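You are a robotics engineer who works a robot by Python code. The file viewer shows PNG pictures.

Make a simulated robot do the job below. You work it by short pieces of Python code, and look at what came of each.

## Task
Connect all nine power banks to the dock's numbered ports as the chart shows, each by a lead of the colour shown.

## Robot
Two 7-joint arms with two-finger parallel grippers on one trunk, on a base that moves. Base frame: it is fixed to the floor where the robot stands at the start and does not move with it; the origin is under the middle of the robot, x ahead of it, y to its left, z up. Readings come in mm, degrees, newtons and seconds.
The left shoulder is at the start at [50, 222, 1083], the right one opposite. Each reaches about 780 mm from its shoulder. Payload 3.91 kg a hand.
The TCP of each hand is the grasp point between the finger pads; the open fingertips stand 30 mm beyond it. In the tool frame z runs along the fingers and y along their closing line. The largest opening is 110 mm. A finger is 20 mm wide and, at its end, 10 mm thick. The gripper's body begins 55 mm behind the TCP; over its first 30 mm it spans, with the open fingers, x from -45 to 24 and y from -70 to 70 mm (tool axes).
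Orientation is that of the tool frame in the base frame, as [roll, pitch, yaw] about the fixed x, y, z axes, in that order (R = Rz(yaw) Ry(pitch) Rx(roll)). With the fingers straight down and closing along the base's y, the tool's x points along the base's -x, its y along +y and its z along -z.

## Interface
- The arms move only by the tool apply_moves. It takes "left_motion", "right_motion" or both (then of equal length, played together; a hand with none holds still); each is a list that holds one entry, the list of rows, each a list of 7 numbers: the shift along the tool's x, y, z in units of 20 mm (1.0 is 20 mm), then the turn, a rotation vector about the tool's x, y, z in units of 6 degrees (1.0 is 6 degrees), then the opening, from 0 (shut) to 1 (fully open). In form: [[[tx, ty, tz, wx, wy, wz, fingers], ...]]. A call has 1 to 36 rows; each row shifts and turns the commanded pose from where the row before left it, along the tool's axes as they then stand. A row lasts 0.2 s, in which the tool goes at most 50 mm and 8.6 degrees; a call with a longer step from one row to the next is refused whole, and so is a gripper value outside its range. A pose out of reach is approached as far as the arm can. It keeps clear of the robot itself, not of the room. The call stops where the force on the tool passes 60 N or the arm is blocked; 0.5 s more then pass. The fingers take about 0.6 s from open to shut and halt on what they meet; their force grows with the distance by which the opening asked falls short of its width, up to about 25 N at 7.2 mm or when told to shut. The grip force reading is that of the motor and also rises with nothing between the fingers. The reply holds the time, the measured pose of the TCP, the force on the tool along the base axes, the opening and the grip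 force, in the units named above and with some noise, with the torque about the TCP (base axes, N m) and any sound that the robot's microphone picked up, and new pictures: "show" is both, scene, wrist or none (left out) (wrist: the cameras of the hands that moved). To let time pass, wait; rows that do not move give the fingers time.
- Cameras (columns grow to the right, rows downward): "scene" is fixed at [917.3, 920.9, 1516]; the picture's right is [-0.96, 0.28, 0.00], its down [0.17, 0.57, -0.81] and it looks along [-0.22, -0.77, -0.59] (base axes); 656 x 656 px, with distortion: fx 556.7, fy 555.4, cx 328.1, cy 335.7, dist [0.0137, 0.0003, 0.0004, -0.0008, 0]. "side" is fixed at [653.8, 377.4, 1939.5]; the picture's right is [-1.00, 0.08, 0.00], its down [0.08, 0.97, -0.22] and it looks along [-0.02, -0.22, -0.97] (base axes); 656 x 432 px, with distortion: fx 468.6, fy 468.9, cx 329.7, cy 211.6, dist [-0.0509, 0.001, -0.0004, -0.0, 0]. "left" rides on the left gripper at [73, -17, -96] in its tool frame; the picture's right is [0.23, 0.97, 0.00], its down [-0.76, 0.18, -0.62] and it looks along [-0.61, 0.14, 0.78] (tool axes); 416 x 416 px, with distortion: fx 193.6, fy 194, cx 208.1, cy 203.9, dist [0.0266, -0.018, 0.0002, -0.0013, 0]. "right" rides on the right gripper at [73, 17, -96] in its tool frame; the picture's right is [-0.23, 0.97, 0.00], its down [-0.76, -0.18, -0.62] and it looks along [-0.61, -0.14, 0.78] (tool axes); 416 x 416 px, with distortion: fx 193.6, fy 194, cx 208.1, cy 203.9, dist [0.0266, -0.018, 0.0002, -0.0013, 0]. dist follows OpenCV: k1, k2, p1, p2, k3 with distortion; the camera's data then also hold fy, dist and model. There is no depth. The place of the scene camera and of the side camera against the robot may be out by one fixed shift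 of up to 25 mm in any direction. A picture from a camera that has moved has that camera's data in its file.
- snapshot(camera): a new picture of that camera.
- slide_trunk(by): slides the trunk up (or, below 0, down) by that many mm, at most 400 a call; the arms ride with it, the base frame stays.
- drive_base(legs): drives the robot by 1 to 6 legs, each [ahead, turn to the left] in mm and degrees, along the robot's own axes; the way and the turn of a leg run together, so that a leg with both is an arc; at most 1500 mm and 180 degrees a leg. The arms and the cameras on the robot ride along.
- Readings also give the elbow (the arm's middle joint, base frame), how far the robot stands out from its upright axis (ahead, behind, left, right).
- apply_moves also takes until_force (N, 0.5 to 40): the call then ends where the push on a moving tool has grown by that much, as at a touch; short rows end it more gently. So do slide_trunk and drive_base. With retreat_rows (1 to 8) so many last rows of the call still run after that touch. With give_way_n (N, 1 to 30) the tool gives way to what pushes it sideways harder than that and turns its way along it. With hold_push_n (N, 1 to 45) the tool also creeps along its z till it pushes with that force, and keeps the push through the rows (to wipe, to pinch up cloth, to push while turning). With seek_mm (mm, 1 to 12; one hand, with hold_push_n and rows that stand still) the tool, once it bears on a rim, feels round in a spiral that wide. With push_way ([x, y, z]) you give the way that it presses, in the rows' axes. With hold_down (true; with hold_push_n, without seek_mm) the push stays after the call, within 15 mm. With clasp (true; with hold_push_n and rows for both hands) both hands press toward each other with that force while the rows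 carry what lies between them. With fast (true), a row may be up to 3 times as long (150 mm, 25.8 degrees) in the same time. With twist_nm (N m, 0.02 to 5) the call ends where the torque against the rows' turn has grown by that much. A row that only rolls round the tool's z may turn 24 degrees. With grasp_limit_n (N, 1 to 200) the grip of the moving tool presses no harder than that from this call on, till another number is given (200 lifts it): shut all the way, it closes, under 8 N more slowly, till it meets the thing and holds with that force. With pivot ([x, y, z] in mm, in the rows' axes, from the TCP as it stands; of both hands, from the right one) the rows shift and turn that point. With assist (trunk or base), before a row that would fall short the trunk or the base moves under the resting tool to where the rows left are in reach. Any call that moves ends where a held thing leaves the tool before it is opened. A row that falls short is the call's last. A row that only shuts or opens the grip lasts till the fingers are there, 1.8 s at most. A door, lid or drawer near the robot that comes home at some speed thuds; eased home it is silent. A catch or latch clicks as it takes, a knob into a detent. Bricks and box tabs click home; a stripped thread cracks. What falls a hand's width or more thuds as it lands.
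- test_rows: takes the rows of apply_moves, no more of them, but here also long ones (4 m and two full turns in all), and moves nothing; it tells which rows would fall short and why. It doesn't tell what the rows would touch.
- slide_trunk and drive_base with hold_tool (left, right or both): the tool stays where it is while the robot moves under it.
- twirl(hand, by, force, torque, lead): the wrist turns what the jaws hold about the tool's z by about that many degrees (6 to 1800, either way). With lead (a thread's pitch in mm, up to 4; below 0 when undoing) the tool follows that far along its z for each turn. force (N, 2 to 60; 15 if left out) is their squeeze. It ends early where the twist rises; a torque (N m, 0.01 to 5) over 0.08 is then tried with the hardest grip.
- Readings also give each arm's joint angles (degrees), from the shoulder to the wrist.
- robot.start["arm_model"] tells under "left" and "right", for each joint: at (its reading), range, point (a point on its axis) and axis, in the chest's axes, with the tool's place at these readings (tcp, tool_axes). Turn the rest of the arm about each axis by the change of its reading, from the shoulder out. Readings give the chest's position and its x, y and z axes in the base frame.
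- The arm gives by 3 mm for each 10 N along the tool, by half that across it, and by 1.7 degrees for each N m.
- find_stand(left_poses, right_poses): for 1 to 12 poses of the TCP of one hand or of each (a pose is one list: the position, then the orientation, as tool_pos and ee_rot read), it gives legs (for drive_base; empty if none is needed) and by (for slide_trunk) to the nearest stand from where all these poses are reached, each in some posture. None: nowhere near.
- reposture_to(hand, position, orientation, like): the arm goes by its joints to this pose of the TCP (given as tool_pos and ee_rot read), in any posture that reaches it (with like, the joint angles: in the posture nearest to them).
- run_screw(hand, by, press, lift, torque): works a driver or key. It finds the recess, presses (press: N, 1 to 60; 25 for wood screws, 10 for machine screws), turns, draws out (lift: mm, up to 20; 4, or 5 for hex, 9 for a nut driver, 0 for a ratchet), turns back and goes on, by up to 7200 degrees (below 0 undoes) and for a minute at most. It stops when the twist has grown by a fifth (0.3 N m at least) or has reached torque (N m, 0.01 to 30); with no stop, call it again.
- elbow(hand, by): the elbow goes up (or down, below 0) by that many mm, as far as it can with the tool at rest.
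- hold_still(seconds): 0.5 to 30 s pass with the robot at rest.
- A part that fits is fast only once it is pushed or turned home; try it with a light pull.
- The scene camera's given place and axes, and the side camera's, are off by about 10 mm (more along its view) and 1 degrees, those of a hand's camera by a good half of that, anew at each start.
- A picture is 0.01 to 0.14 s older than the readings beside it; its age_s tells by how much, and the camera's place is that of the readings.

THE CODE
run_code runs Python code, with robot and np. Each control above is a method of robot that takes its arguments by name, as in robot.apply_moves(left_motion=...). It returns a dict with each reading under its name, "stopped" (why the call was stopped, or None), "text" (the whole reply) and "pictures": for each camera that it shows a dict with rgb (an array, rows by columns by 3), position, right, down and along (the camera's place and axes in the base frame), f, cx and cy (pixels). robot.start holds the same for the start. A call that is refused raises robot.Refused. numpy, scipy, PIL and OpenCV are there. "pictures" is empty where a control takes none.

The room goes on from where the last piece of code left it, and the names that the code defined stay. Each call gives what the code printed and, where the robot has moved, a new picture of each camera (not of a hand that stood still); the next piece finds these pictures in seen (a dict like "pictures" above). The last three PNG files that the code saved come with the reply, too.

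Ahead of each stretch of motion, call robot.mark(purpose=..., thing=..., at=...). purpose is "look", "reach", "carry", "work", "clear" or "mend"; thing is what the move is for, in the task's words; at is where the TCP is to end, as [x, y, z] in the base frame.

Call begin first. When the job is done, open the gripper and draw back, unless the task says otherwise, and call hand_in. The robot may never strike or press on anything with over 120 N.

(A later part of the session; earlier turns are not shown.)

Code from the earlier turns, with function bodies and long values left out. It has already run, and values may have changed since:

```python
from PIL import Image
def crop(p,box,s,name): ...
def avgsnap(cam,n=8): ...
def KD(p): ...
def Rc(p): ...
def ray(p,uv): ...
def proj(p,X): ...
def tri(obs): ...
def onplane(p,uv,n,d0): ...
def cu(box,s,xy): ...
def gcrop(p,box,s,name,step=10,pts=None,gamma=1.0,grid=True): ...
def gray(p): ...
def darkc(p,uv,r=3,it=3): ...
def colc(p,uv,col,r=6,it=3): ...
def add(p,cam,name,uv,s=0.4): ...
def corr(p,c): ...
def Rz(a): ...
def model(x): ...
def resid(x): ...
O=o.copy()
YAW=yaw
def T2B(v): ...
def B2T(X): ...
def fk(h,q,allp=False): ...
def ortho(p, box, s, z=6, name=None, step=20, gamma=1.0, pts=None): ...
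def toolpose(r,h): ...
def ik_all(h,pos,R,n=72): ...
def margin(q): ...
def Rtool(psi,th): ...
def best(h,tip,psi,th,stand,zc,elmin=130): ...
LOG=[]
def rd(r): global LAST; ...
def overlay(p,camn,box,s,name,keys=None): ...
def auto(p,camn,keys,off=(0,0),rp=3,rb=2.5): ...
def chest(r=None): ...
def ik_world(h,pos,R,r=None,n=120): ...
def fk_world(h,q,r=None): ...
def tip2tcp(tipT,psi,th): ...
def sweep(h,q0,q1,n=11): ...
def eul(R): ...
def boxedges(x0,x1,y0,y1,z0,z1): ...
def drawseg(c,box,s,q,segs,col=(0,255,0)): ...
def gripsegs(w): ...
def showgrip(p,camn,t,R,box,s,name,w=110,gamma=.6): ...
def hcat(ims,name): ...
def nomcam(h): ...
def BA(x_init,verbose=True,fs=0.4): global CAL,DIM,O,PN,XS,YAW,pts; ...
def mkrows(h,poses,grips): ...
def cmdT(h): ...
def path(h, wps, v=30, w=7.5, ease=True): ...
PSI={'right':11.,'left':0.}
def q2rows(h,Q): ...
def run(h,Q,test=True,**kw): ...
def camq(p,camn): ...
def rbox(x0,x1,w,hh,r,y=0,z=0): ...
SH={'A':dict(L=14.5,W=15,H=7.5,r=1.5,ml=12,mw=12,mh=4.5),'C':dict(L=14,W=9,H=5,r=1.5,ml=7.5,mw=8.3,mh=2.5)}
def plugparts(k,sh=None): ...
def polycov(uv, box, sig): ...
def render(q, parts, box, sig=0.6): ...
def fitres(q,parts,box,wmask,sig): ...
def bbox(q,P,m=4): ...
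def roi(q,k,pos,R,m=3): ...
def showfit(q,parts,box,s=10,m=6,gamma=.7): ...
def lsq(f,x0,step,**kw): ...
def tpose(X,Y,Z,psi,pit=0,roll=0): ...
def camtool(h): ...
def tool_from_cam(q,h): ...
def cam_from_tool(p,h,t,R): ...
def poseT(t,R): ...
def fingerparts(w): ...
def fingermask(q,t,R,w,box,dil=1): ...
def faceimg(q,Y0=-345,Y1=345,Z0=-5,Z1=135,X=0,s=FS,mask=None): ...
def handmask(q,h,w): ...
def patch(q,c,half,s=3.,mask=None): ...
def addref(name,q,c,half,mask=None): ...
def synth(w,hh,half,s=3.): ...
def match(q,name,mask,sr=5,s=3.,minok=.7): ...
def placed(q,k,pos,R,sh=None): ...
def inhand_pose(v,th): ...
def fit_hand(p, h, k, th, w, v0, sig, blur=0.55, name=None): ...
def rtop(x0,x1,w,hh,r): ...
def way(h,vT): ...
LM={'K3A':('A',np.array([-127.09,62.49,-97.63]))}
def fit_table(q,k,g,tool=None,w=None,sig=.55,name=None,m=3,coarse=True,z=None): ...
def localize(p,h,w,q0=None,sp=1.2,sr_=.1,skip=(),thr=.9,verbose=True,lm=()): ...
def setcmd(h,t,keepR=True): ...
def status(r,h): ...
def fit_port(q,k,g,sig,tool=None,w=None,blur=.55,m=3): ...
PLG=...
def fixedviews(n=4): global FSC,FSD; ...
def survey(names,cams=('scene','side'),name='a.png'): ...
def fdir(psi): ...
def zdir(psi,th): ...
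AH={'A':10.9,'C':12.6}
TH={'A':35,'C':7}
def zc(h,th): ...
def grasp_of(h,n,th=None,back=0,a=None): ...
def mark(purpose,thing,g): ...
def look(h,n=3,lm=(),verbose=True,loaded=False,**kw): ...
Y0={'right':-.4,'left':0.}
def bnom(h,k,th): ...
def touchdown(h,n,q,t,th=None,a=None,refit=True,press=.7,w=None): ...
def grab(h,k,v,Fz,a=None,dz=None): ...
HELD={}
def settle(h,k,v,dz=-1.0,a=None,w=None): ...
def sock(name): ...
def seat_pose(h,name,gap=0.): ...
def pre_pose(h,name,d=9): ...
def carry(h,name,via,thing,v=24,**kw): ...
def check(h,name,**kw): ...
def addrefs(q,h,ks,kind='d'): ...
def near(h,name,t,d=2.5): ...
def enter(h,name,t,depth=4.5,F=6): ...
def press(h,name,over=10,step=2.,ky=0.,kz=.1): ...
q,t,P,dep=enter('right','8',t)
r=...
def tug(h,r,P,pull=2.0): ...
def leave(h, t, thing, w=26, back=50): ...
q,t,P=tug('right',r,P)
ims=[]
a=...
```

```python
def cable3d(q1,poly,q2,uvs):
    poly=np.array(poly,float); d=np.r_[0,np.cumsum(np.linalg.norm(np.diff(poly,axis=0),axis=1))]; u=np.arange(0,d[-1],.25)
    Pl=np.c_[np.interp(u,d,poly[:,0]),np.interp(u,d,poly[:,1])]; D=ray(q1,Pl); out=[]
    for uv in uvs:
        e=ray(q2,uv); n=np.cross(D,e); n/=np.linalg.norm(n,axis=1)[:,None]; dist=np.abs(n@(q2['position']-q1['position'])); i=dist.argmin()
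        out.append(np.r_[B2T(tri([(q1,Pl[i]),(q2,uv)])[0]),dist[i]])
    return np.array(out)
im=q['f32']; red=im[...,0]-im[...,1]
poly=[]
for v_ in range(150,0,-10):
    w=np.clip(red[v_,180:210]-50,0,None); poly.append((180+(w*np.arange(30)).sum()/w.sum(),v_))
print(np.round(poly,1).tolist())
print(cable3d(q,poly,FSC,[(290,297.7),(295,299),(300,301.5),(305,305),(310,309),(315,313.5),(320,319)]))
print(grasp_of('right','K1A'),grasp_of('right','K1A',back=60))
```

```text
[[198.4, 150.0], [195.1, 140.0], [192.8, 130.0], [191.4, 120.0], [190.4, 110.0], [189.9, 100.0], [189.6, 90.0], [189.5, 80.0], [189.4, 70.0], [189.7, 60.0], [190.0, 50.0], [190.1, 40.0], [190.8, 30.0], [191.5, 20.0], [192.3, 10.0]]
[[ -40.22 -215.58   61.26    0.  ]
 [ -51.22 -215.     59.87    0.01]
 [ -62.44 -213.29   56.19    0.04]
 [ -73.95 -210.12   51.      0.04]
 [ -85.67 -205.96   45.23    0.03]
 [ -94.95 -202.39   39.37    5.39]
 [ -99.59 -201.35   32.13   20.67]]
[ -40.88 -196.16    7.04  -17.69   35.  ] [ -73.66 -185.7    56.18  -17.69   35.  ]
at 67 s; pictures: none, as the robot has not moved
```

```python
w0=leave('right',t,'red big plug in port 8',back=40)
g=grasp_of('right','K1A',back=20); mark('reach','black lead for 9-H, big plug',g)
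g1=grasp_of('right','K1A',back=75); g2=grasp_of('right','K1A',back=42)
Q=path('right',[w0,np.r_[g1+[0,3,8,4,0],6],np.r_[g2+[0,1,0,0,0],6],np.r_[g,25]],v=22); Q=np.vstack([Q,Q[-1]])
r=run('right',Q)
q,t,P,ob=look('right',lm=['K1A','K1C'])
a=fit_table(q,'A',PLG['K1A'],t,25,name='a.png'); print(a[:2])
```

```text
t=68.8 right cmd [ -13.09 -215.31   65.13    0.09   35.  ] meas-cmd [ 1.4 -1.5 -1.2] [-0.1 -0.6  0.1] F [0.1 0.1 0. ] w 26.0 gf 0.1 q [84, 56, -117, 103, 35, -53, 92] stop: None
t=71.1 right cmd [ -51.8  -192.67   23.42  -17.69   35.  ] meas-cmd [-2.6 -0.3 -1. ] [-0.3 -0.3 -0.1] F [-0.5  0.7  0.2] w 24.8 gf 0.0 q [76, 45, -115, 103, 32, -70, 116] stop: None
 loc t6(0.91 -0.0 0.0) K1A(1.00 0.1 0.6) K1C(1.00 0.0 -0.9) | shift [ 0.79  1.25 -0.69] [0.01 0.01 0.05]
  tool [ -52.93 -191.85   21.    -17.77   35.46   -0.15] cmd [ -51.8  -192.67   23.42  -17.69   35.  ]
(array([ -31.34, -199.08,  -17.69]), np.float64(12.400196506193511))
at 71 s; pictures: scene, right, side, a.png
```

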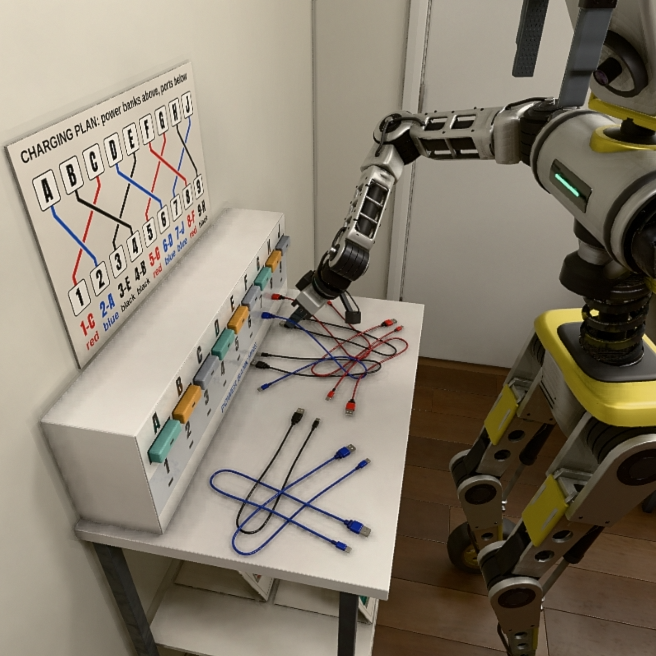

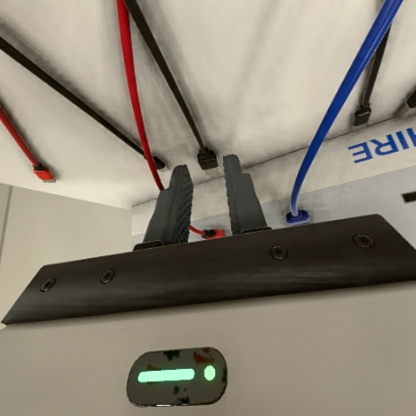

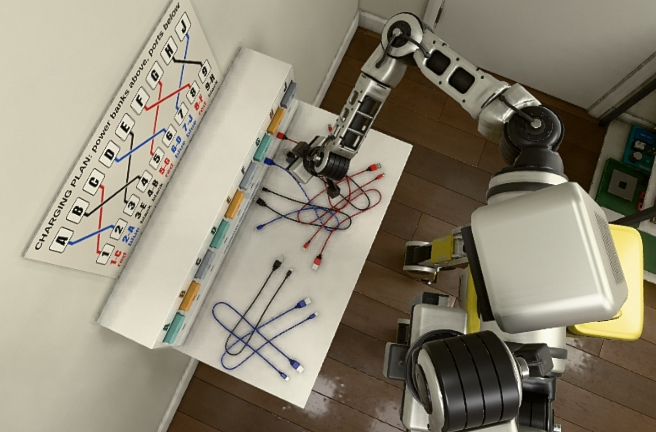

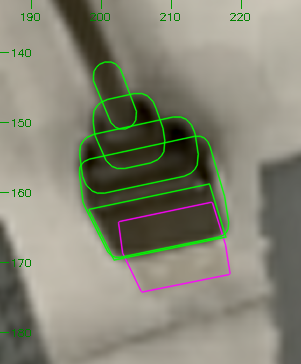

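```python
def grab(h,k,v,Fz,a=None,dz=None):
    c=cmdT(h); c[3]=PSI[h]; da=v[0]-(a or AH[k]); dy=v[1]-Y0[h]
    d=fdir(c[3])*(da if abs(da)>.6 else 0)+fdir(c[3]+90)*(dy if abs(dy)>1.0 else 0); d[2]=np.clip((Fz-2.2)/2.5,-.8,1.5) if dz is None else dz
    g=np.r_[c[:3]+d,c[3:]]; th=TH[k] if 'th' not in HELD.get(h+'next',{}) else HELD.pop(h+'next')['th']; print('  shift',d.round(2))
    r=run(h,[np.r_[g,SH[k]['W']+4],np.r_[g,0],np.r_[g,0],np.r_[g,0]]); p=avgsnap(h,3)
    v,im=fit_hand(p,h,k,round(c[4]),r[h+'_grip_width'],[a or AH[k],Y0[h],bnom(h,k,c[4]),0,0],[3,.3,.02,.02,.3]); print('  held',v)
    HELD[h]=dict(k=k,v=v,th=round(c[4]),pic=p); return v,im
def pick(h,n,q,t,th=None,a=None,press=1.3,w=None,refit=True):
    k=n[2]; setcmd(h,t,keepR=False)
    v,Fz,im=touchdown(h,n,q,t,th=th,a=a,press=press,w=w,refit=refit)
    if Fz<0.8: v,Fz,im=settle(h,k,np.r_[v[0],Y0[h]],a=a)
    if Fz<0.8 or Fz>9 or abs(v[0]-(a or AH[k]))>3 or abs(v[1]-Y0[h])>3:
        Image.fromarray(im).save('b.png'); print('  NOT CLOSED'); return False
    v,im2=grab(h,k,v,Fz,a=a); hcat([im,im2],'b.png')
    return abs(LAST[h+'_grip_width']-(SH[k]['W']-.3))<1.2 and abs(v[0]-(a or AH[k]))<1.6
def carry(h,name,via,thing,v=24,**kw):
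    tg=pre_pose(h,name); mark('carry',thing,tg); Q=path(h,[np.r_[a,0] for a in via]+[np.r_[tg,0]],v=v,**kw)
    return run(h,np.vstack([Q,Q[-1],Q[-1]]))
ok=pick('right','K1A',q,t); print(ok)
if ok:
    r=carry('right','9',[[-62,-188,35,-16,35],[-84,-195,76,-12,35],[-72,-240,84,-4,35],[-48,-283,66,0,35]],'black lead, big plug to port 9')
    q,t,P,ob=check('right','9')
```

```text
refit [ -31.34 -199.08  -17.68]
t=72.6 right cmd [ -41.63 -195.44    5.74  -17.39   35.  ] meas-cmd [ 1.2 -1.   3. ] [0.1 0.2 0.1] F [-0.8  1.5  2.6] w 25.4 gf 0.2 q [74, 45, -115, 98, 32, -66, 114] stop: None
  in hand [ 9.85 -0.65 -3.09  0.   -1.04] Fz 2.62
  shift [-1.    0.31  0.17]
t=73.7 right cmd [ -42.63 -195.13    5.9   -17.39   35.  ] meas-cmd [ 0.1 -1.3  2.1] [0.1 0.3 0.1] F [0.5 0.9 2.7] w 15.1 gf 24.8 q [74, 45, -115, 99, 32, -66, 114] stop: None
  held [11.72 -0.68 -3.09  0.    0.17]
True
t=76.2 right cmd [ -32.72 -287.6    62.84   -0.     35.  ] meas-cmd [ 0.4 -2.2  0. ] [ 0.2  0.3 -0.2] F [-0.  -0.   0.2] w 15.1 gf 25.5 q [85, 69, -120, 108, 34, -47, 85] stop: None
 loc d8(0.97 0.0 -0.0) | shift [-0.13  0.42  0.09] [ 0.    0.01 -0.  ]
  tool [ -32.83 -289.2    63.01   -0.29   34.7     0.12] cmd [ -32.72 -287.6    62.84   -0.     35.  ]
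  held was [11.72 -0.68 -3.09  0.    0.17] now [11.8  -0.39 -3.08 -0.    0.1 ] [11.78 -0.33 -2.97 -1.46  0.15]
  off [-0.11 -1.6   0.18 -0.29 -0.3 ]
at 76 s; pictures: scene, right, side, b.png, a.png
```

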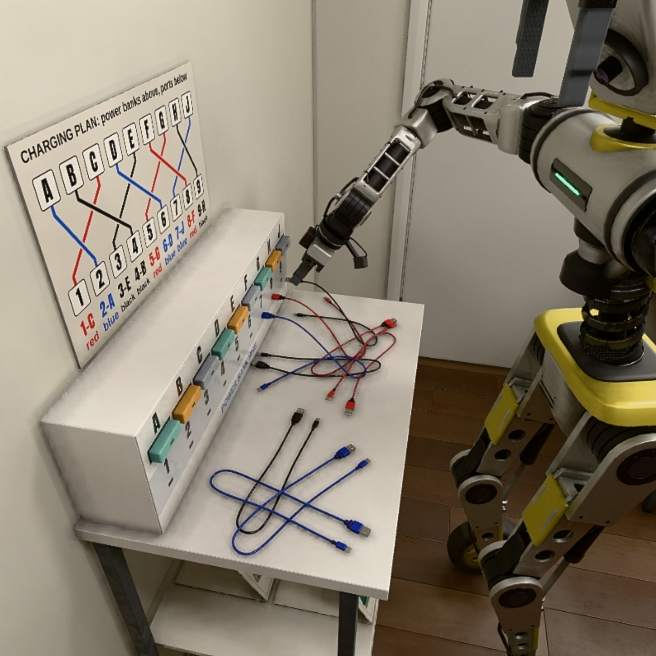

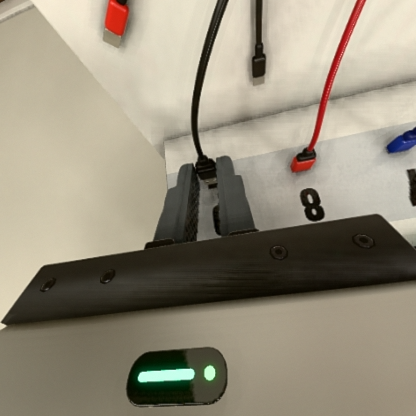

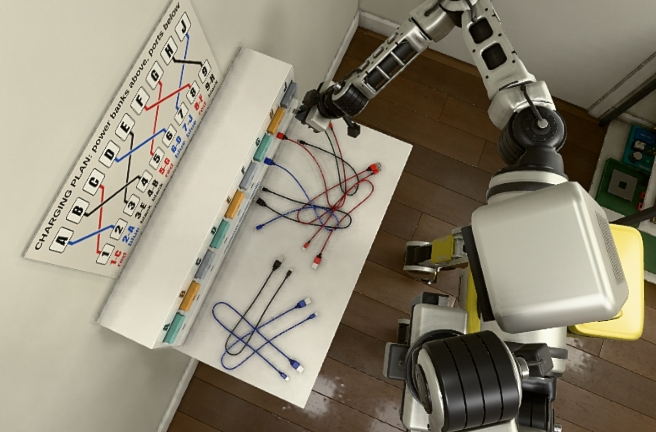

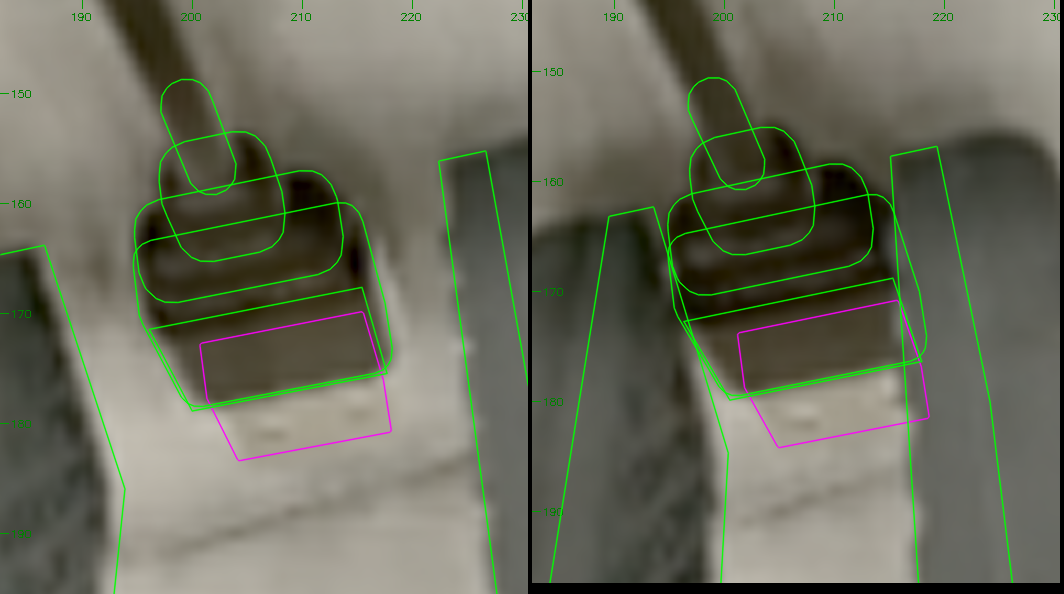

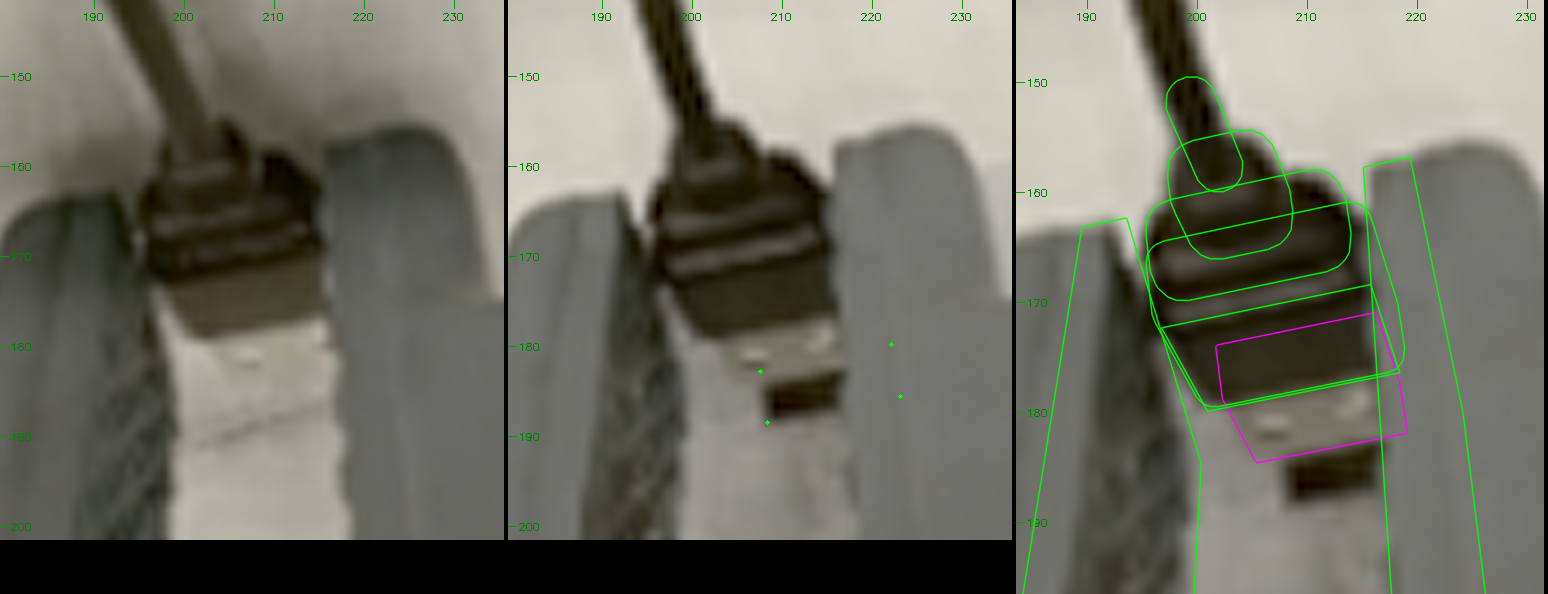

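```python
def near(h,name,t,d=2.5,**kw):
    setcmd(h,t); c=cmdT(h); g=pre_pose(h,name,d); g[3:]+=c[3:]-poseT(*t)[3:5]; g[3:]=np.clip(g[3:],c[3:]-.6,c[3:]+.6); mark('carry','plug to socket '+name,g)
    m=c.copy(); m[0]+=(g[0]-c[0])*.45; m[1:]=c[1:]+(g[1:]-c[1:])*.8; m2=g.copy(); m2[0]-=1
    r=run(h,[np.r_[m,0],np.r_[m2,0],np.r_[g,0],np.r_[g,0]]); q,t,P,ob=look(h,3,**kw); print('  off',(P[:5]-pre_pose(h,name,d)).round(2)); return q,t,P
def insert(h,name,t,over=9,F=7,**kw):
    global RES
    q,t,P=near(h,name,t,**kw); k=HELD[h]['k']; bx=(180,142,236,202) if h=='right' else (178,144,234,204); ims=[gcrop(q,bx,8,None,gamma=.6)]
    RES=(q,t,P,None)
    if np.abs(P[1:3]-pre_pose(h,name)[1:3]).max()>1.6: hcat(ims,'a.png'); print('too far off'); return False
    q,t,P,dep=enter(h,name,t,depth=4.5 if k=='A' else 3.5,F=F); ims.append(gcrop(q,bx,8,None,gamma=.6)); RES=(q,t,P,None)
    if dep<1.8: hcat(ims,'a.png'); print('NOT ENTERED'); return False
    q,t,P,r=press(h,name,over=over); ims.append(gcrop(q,bx,8,None,gamma=.6)); hcat(ims,'a.png'); RES=(q,t,P,r)
    if 'snap' not in r['text']: print('NO SNAP'); return False
    q,t,P=tug(h,r,P,1.3); RES=(q,t,P,r); return True
ok=insert('right','9',t); print(ok); q,t,P,r=RES
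fixedviews(6); gcrop(FSC,(280,280,420,420),8,'b.png',gamma=.8); gcrop(FSD,(270,110,400,275),7,'c.png',gamma=.8)
```

```text
t=77.4 right cmd [ -26.22 -287.6    62.84    0.29   35.3 ] meas-cmd [ 1.  -1.1  0.7] [ 0.2  0.1 -0.1] F [-0.3  0.4 -0.8] w 15.1 gf 25.4 q [84, 68, -119, 107, 34, -46, 85] stop: None
 loc d8(0.97 0.0 -0.0) | shift [-0.3   0.26 -0.97] [ 0.02  0.   -0.01]
  tool [ -25.57 -287.63   62.69    0.09   35.18    0.17] cmd [ -26.22 -287.6    62.84    0.29   35.3 ]
  off [ 0.65 -0.03 -0.15  0.09  0.18]
t=78.8 right cmd [ -19.22 -287.6    62.84    0.29   35.3 ] meas-cmd [-1.7 -0.9  0.1] [0.2 0.2 0. ] F [-1.8  0.4  0.6] w 15.1 gf 25.1 q [85, 68, -119, 105, 35, -45, 84] stop: None
  depth 2.8 tool [ -20.94 -287.84   62.47    0.24   35.08    0.17]
t=81.1 right cmd [  -2.72 -287.6    63.74    0.29   35.3 ] meas-cmd [-7.4 -1.   0.1] [ 0.2  1.2 -0.1] F [-17.2  -0.8   2.6] w 15.1 gf 24.7 q [87, 66, -121, 102, 40, -44, 82] stop: None
  > heard: snap
  gap -0.56 tool [ -11.16 -287.72   62.69    0.19   34.08    0.22]
t=82.2 right cmd [ -13.56 -287.6    63.26    0.29   35.3 ] meas-cmd [ 3.  -1.   0.2] [ 0.2  0.4 -0.2] F [ 2.8 -0.1 -5.1] w 15.1 gf 24.7 q [86, 66, -121, 103, 37, -44, 83] stop: None
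  moved under pull -0.10 [ -11.27 -287.71   62.55    0.07   34.95    0.17]
True
at 82 s; pictures: scene, right, side, a.png, b.png, c.png
```

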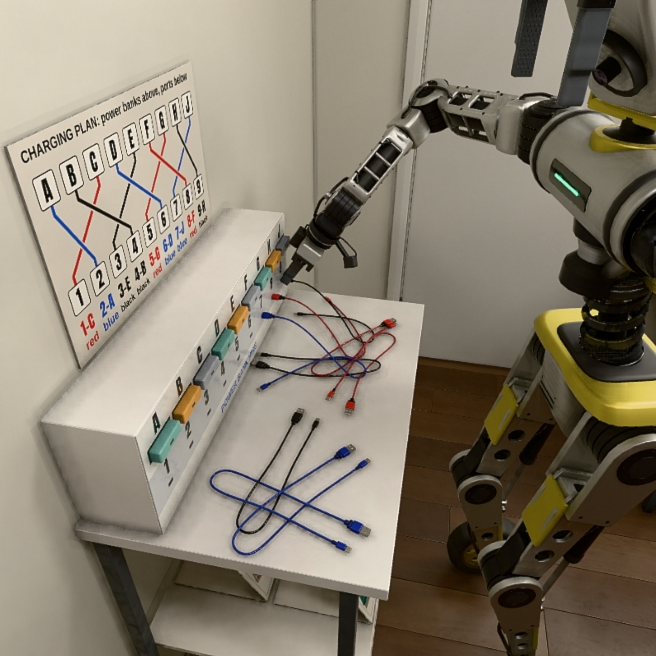

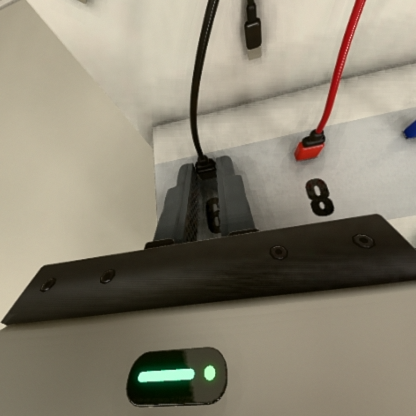

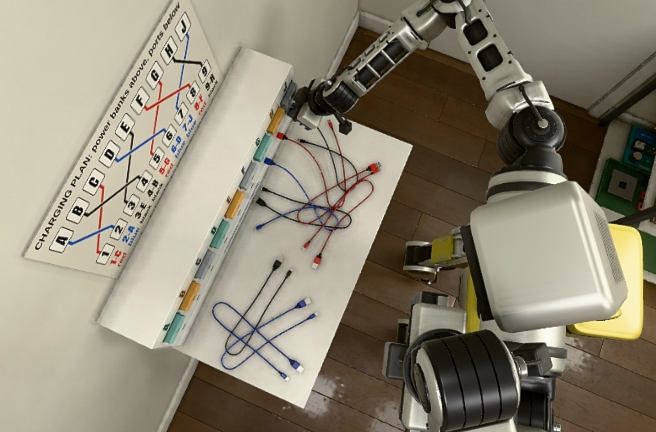

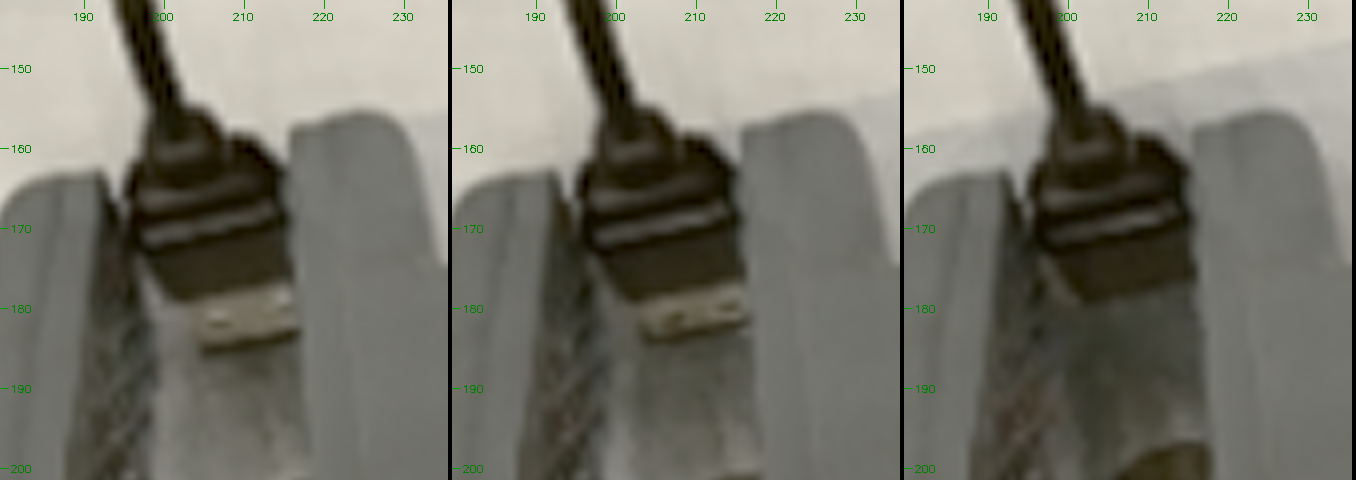

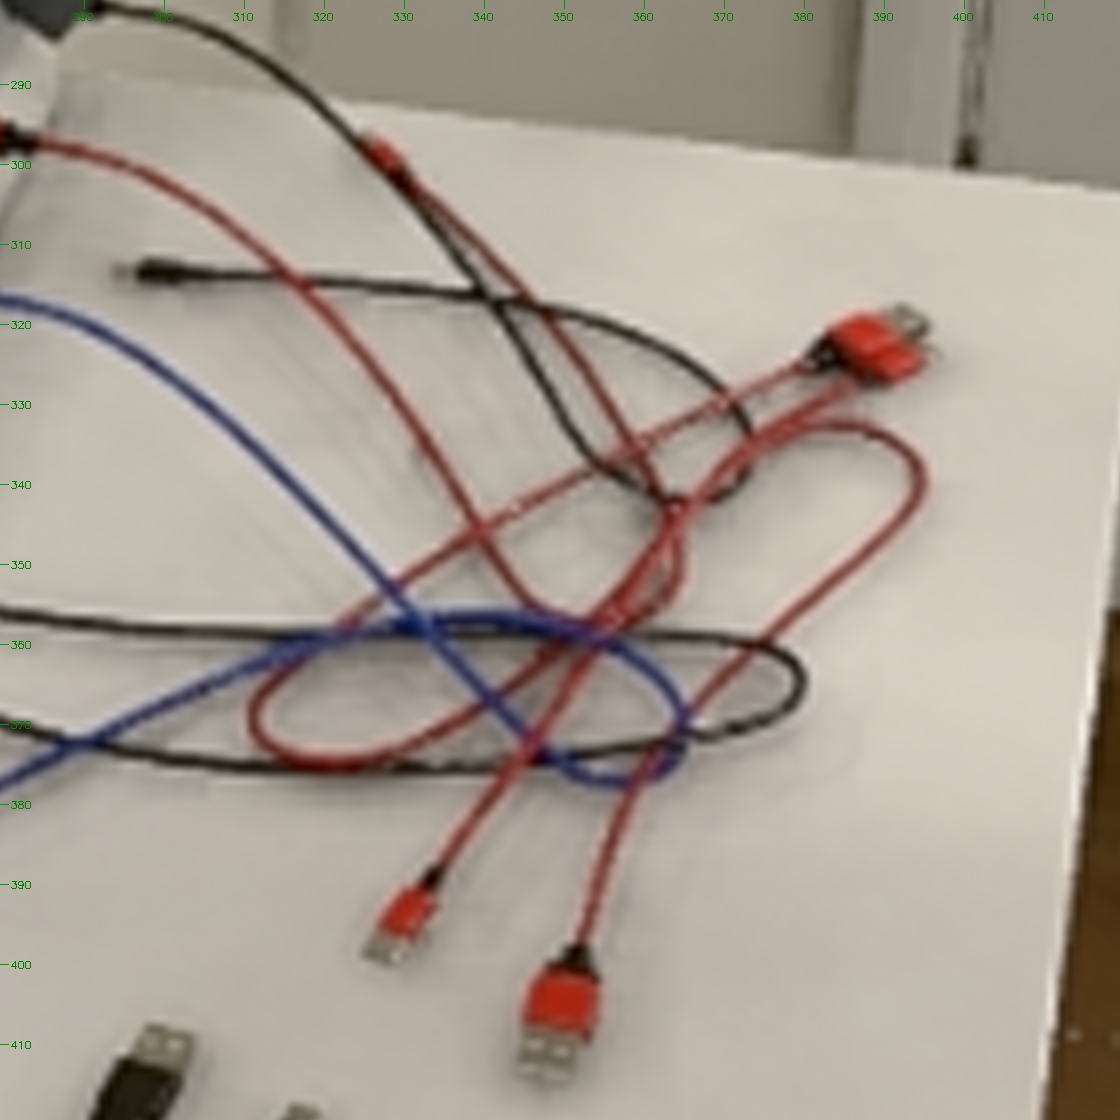

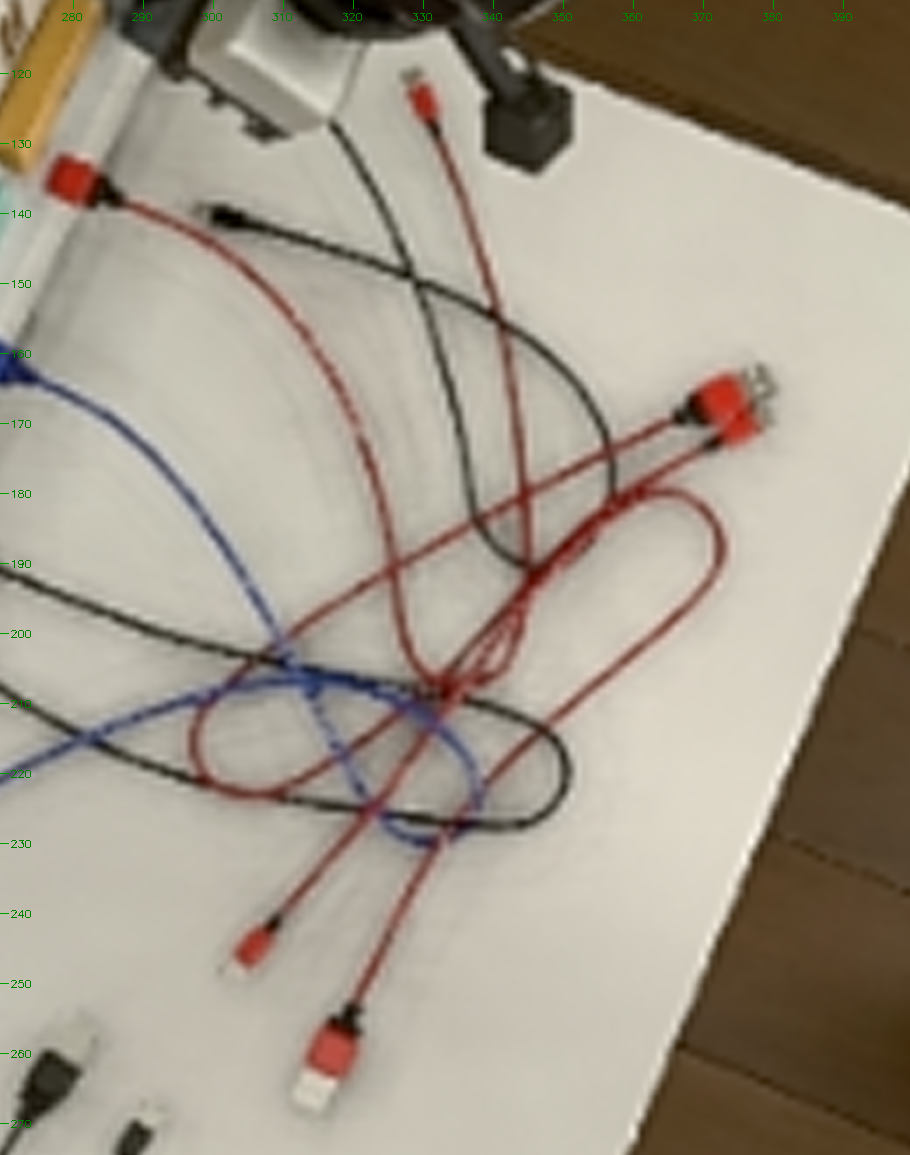

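```python
g0=B2T(onplane(FSD,(298.5,139.8),[0,0,1],O[2]+3)); g1=B2T(onplane(FSD,(310,142),[0,0,1],O[2]+3)); print(g0,np.degrees(np.arctan2(*(g0-g1)[1::-1])))
PLG['K1C']=(g0[0],g0[1],np.degrees(np.arctan2(*(g0-g1)[1::-1]))); survey(['K1C'],name='b.png')
a=fit_table(q,'C',PLG['K1C'],name='c.png'); print(a[:2]); PLG['K1C']=np.r_[(PLG['K1C'][:2]+a[0][:2])/2,a[0][2]]; LM['K1C']=('C',PLG['K1C'])
w0=leave('right',t,'black big plug in port 9',back=40)
g=grasp_of('right','K1C',back=20); mark('reach','black lead for 9-H, small plug',g); print(g)
g1=grasp_of('right','K1C',back=80)
Q=path('right',[w0,np.r_[g1+[0,-3,6,0,8],19],np.r_[grasp_of('right','K1C',back=45),19],np.r_[g,19]],v=22); Q=np.vstack([Q,Q[-1]])
r=run('right',Q)
q,t,P,ob=look('right',lm=['K1C'])
a=fit_table(q,'C',PLG['K1C'],t,19,name='a.png'); print(a[:2])
```

```text
[ -43.11 -243.36    3.  ] 11.857154512437711
K1C [ -46.  -243.6    7.9] rms 13
(array([ -46.05, -243.67,    6.8 ]), np.float64(11.34650191021907))
t=83.3 right cmd [ -13.56 -287.6    63.26    0.29   35.3 ] meas-cmd [2.6 0.3 1.4] [ 0.2 -0.  -0.2] F [ 0.  -0.2 -0.4] w 25.8 gf 0.1 q [86, 67, -121, 104, 37, -44, 84] stop: None
[ -60.95 -245.43   22.37    6.8     7.  ]
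t=85.7 right cmd [ -60.95 -245.43   22.37    6.8     7.  ] meas-cmd [ 1.1  0.6 -0. ] [-0.   0.3 -0.3] F [-0.3  0.1  0.4] w 18.9 gf 0.1 q [86, 54, -120, 90, 81, -52, 50] stop: None
 loc K1C(1.00 -0.0 -0.0) | shift [-0.21 -0.09 -0.13] [ 0. -0. -0.]
  tool [ -60.18 -245.11   22.12    6.6     6.79   -0.01] cmd [ -60.95 -245.43   22.37    6.8     7.  ]
(array([ -45.99, -243.77,    5.89]), np.float64(10.522249782457642))
at 86 s; pictures: scene, right, side, b.png, c.png, a.png
```

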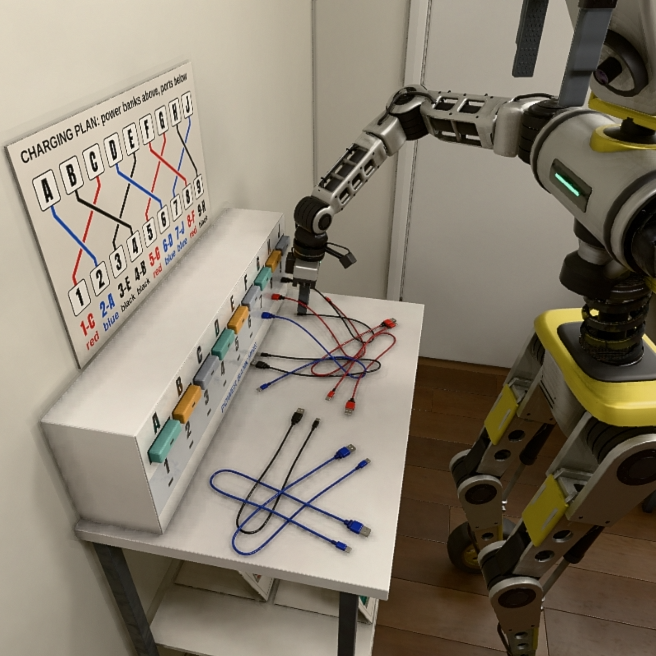

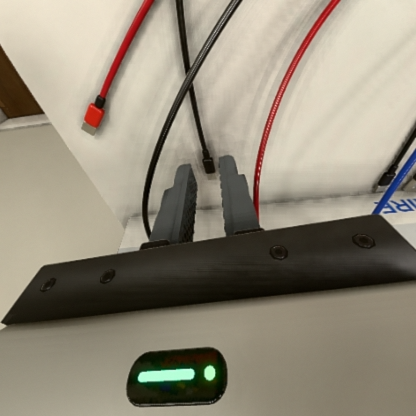

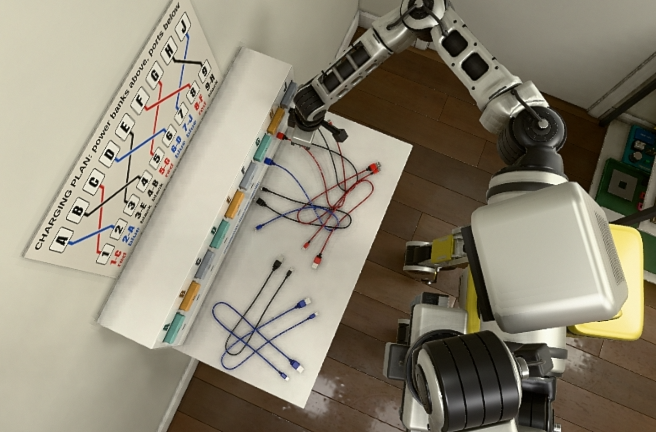

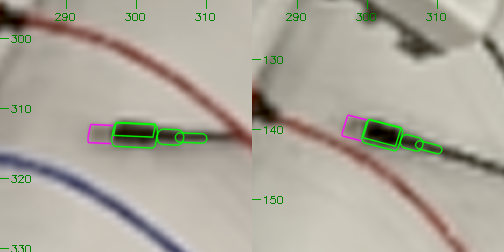

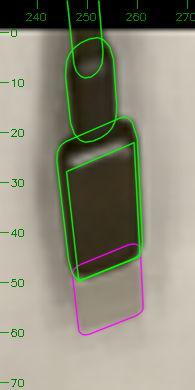

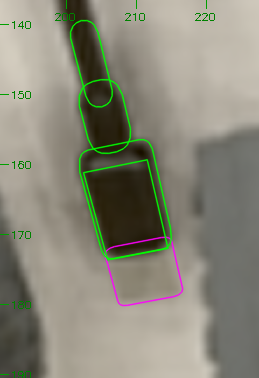

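```python
ok=pick('right','K1C',q,t,press=1.5); print(ok)
if ok:
    r=carry('right','H',[[-66,-245,45,5,7],[-69,-230,112,2,7],[-58,-217,142,0,7]],'black lead, small plug to power bank H')
    q,t,P,ob=check('right','H')
```

```text
refit [ -45.99 -243.76    5.9 ]
t=87.2 right cmd [ -58.55 -244.87    1.02    6.83    7.  ] meas-cmd [-0.2 -0.1  2.1] [-0.1  0.3 -0.3] F [-1.  -0.5  2.7] w 18.7 gf 0.5 q [83, 52, -120, 87, 81, -50, 49] stop: None
  in hand [11.12 -0.27  0.38  0.   -2.45] Fz 2.68
  shift [-1.47 -0.18  0.19]
t=88.1 right cmd [ -60.02 -245.04    1.21    6.83    7.  ] meas-cmd [ 0.9 -0.4  2.2] [ 0.  -0.3  0.1] F [ 0.4 -1.1  2.7] w 8.6 gf 24.9 q [83, 53, -120, 88, 80, -50, 50] stop: None
  held [11.31 -0.38  0.38  0.   -0.05]
True
t=90.2 right cmd [ -43.81 -215.6   144.37   -0.      7.  ] meas-cmd [-0.8 -0.9  2.6] [ 0.  -0.2  0. ] F [-0.   0.6 -0.1] w 8.6 gf 25.0 q [100, 55, -115, 96, 88, -69, 56] stop: None
 loc t5(0.91 0.2 -0.1) p6(0.98 0.0 0.1) b7(0.99 -0.1 0.1) b9(0.99 0.0 0.1) d6(0.97 0.0 -0.1) d9(0.97 0.1 -0.0) d7(0.98 -0.0 -0.2) | shift [ 1.32 -0.2  -0.48] [ 0.06  0.14 -0.01]
  tool [ -43.16 -216.53  145.47    0.15    7.17    0.12] cmd [ -43.81 -215.6   144.37   -0.      7.  ]
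  held was [11.31 -0.38  0.38  0.   -0.05] now [11.11 -0.37  0.38  0.    0.21] [10.96 -0.35  0.3   3.09 -0.02]
  off [ 0.65 -0.93  1.1   0.15  0.17]
at 90 s; pictures: scene, right, side, b.png, a.png
```

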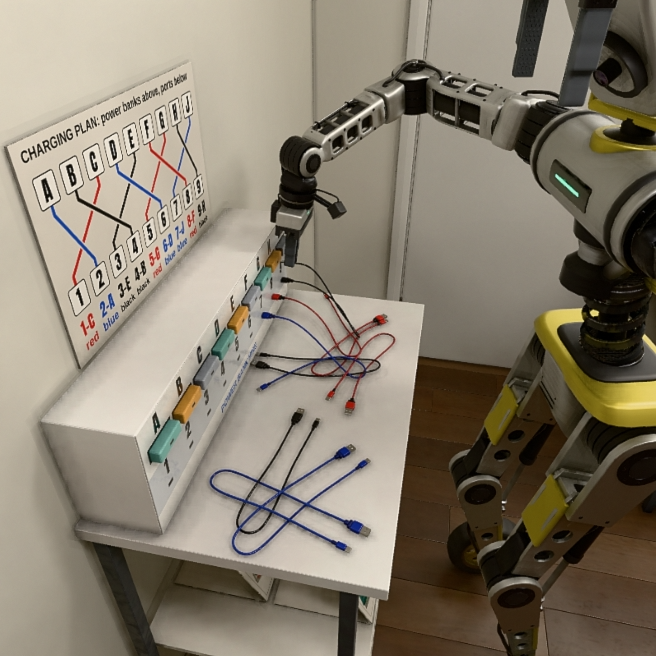

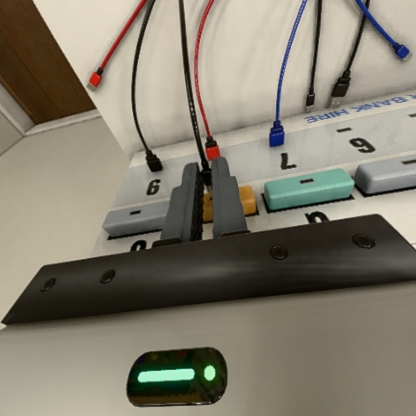

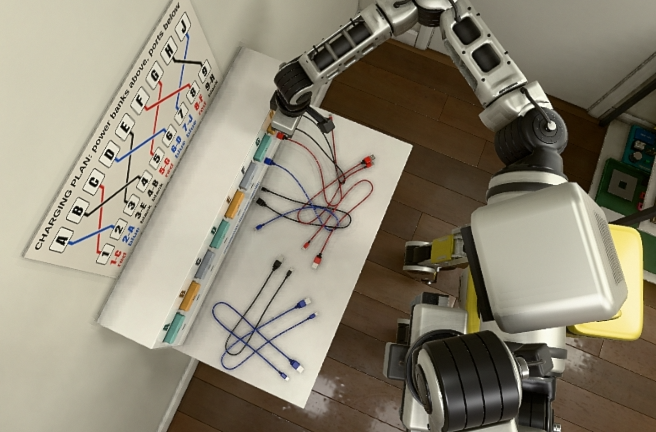

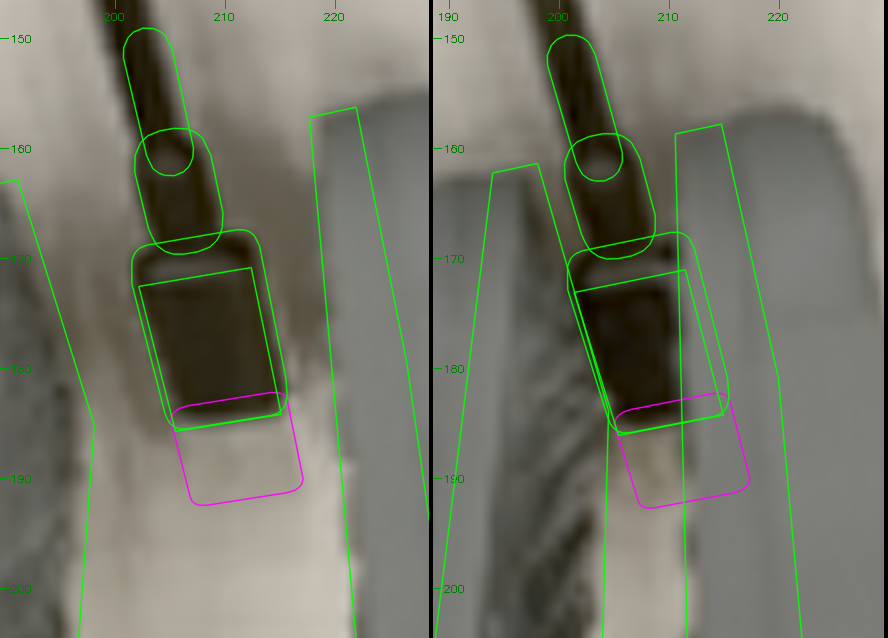

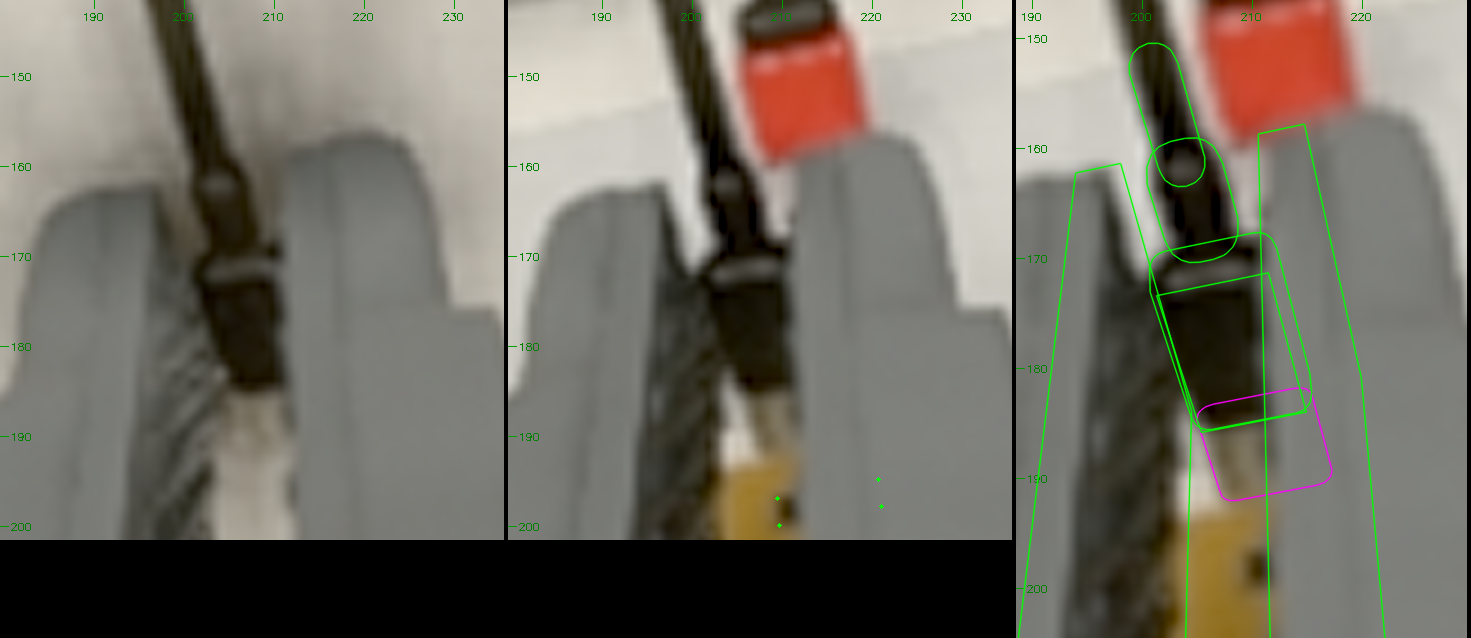

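```python
HELD['right']['v'][0]=11.0
ok=insert('right','H',t,over=8); print(ok); q,t,P,r=RES
```

```text
t=91.2 right cmd [ -37.   -215.6   144.37   -0.15    6.83] meas-cmd [-0.4 -0.4  0.5] [-0.  -0.4  0.2] F [ 0.  -0.3 -0.9] w 8.6 gf 25.7 q [100, 54, -114, 94, 89, -69, 55] stop: None
 loc t3(0.91 0.0 -0.1) t5(0.91 0.2 -0.1) p6(0.98 0.0 0.1) b7(0.99 -0.1 0.0) b9(0.99 0.0 0.1) d6(0.96 0.1 -0.1) d9(0.97 0.0 -0.1) d7(0.98 -0.0 -0.1) | shift [ 1.33 -0.16 -0.25] [0.08 0.14 0.03]
  tool [ -36.31 -214.99  144.29    0.17    7.18    0.16] cmd [ -37.   -215.6   144.37   -0.15    6.83]
  off [ 0.69  0.61 -0.08  0.17  0.18]
t=92.7 right cmd [ -31.   -215.6   144.37   -0.15    6.83] meas-cmd [-2.5 -0.9  0.8] [-0.1  0.3  0.2] F [-5.  -1.2  0.3] w 8.6 gf 25.6 q [100, 53, -114, 92, 90, -70, 54] stop: None
  depth 0.9 tool [ -33.58 -215.75  144.58    0.12    6.42   -0.03]
NOT ENTERED
False
at 93 s; pictures: scene, right, side, a.png
```

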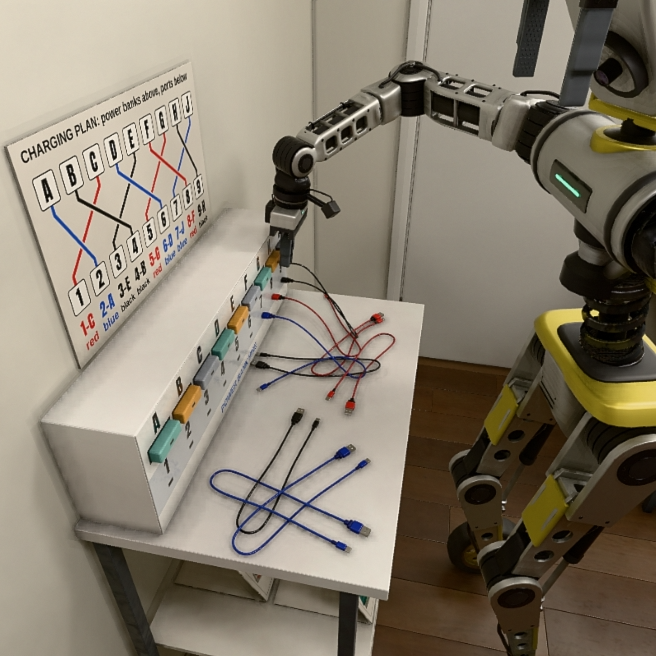

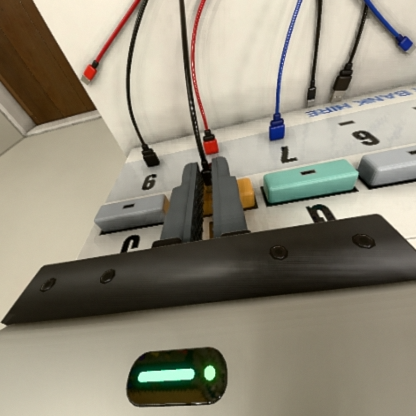

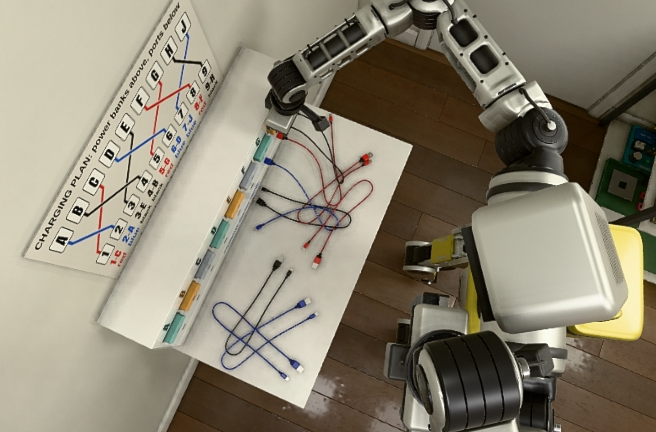

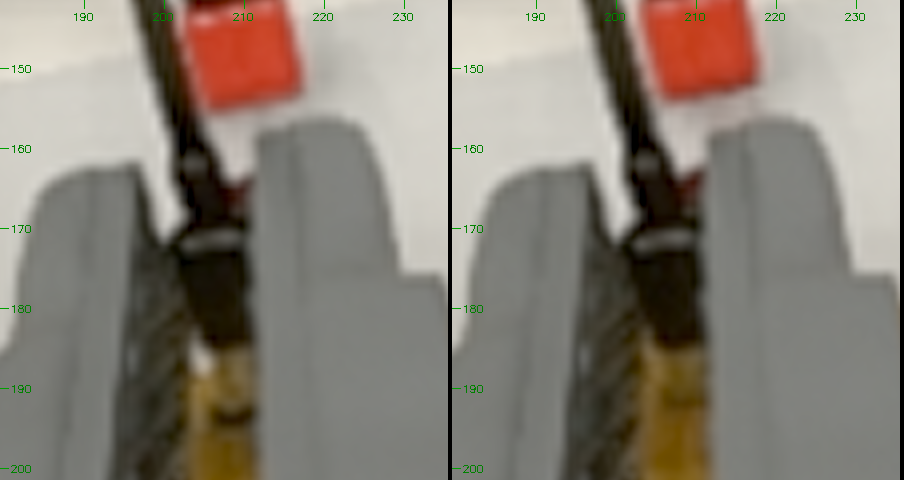

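```python
qA=q; c=cmdT('right')
r=run('right',[np.r_[c+[d,0,0,0,0],0] for d in(1.2,2.4,3.5,3.5,3.5)])
q,t,P,ob=look('right',4); print('depth',P[0]-pre_pose('right','H',0)[0])
hcat([gcrop(a,(196,176,220,200),20,None,5,gamma=.6) for a in(qA,q)],'a.png')
```

```text
t=93.8 right cmd [ -27.5  -215.6   144.37   -0.15    6.83] meas-cmd [-5.9 -0.7  0.7] [-0.   0.7  0.4] F [-9.2 -0.3  0.9] w 8.6 gf 25.0 q [99, 53, -114, 91, 90, -70, 53] stop: None
 loc t5(0.90 0.2 -0.0) p6(0.97 0.0 0.1) b7(0.99 -0.0 0.1) b9(0.99 0.0 0.1) d6(0.97 -0.0 -0.1) d9(0.97 0.0 -0.1) d7(0.98 0.0 -0.2) | shift [1.71 0.47 0.1 ] [0.07 0.04 0.  ]
  tool [ -32.1  -215.78  144.7     0.25    5.99   -0.02] cmd [ -27.5  -215.6   144.37   -0.15    6.83]
depth 2.3996030840146716
at 94 s; pictures: scene, side, a.png
```

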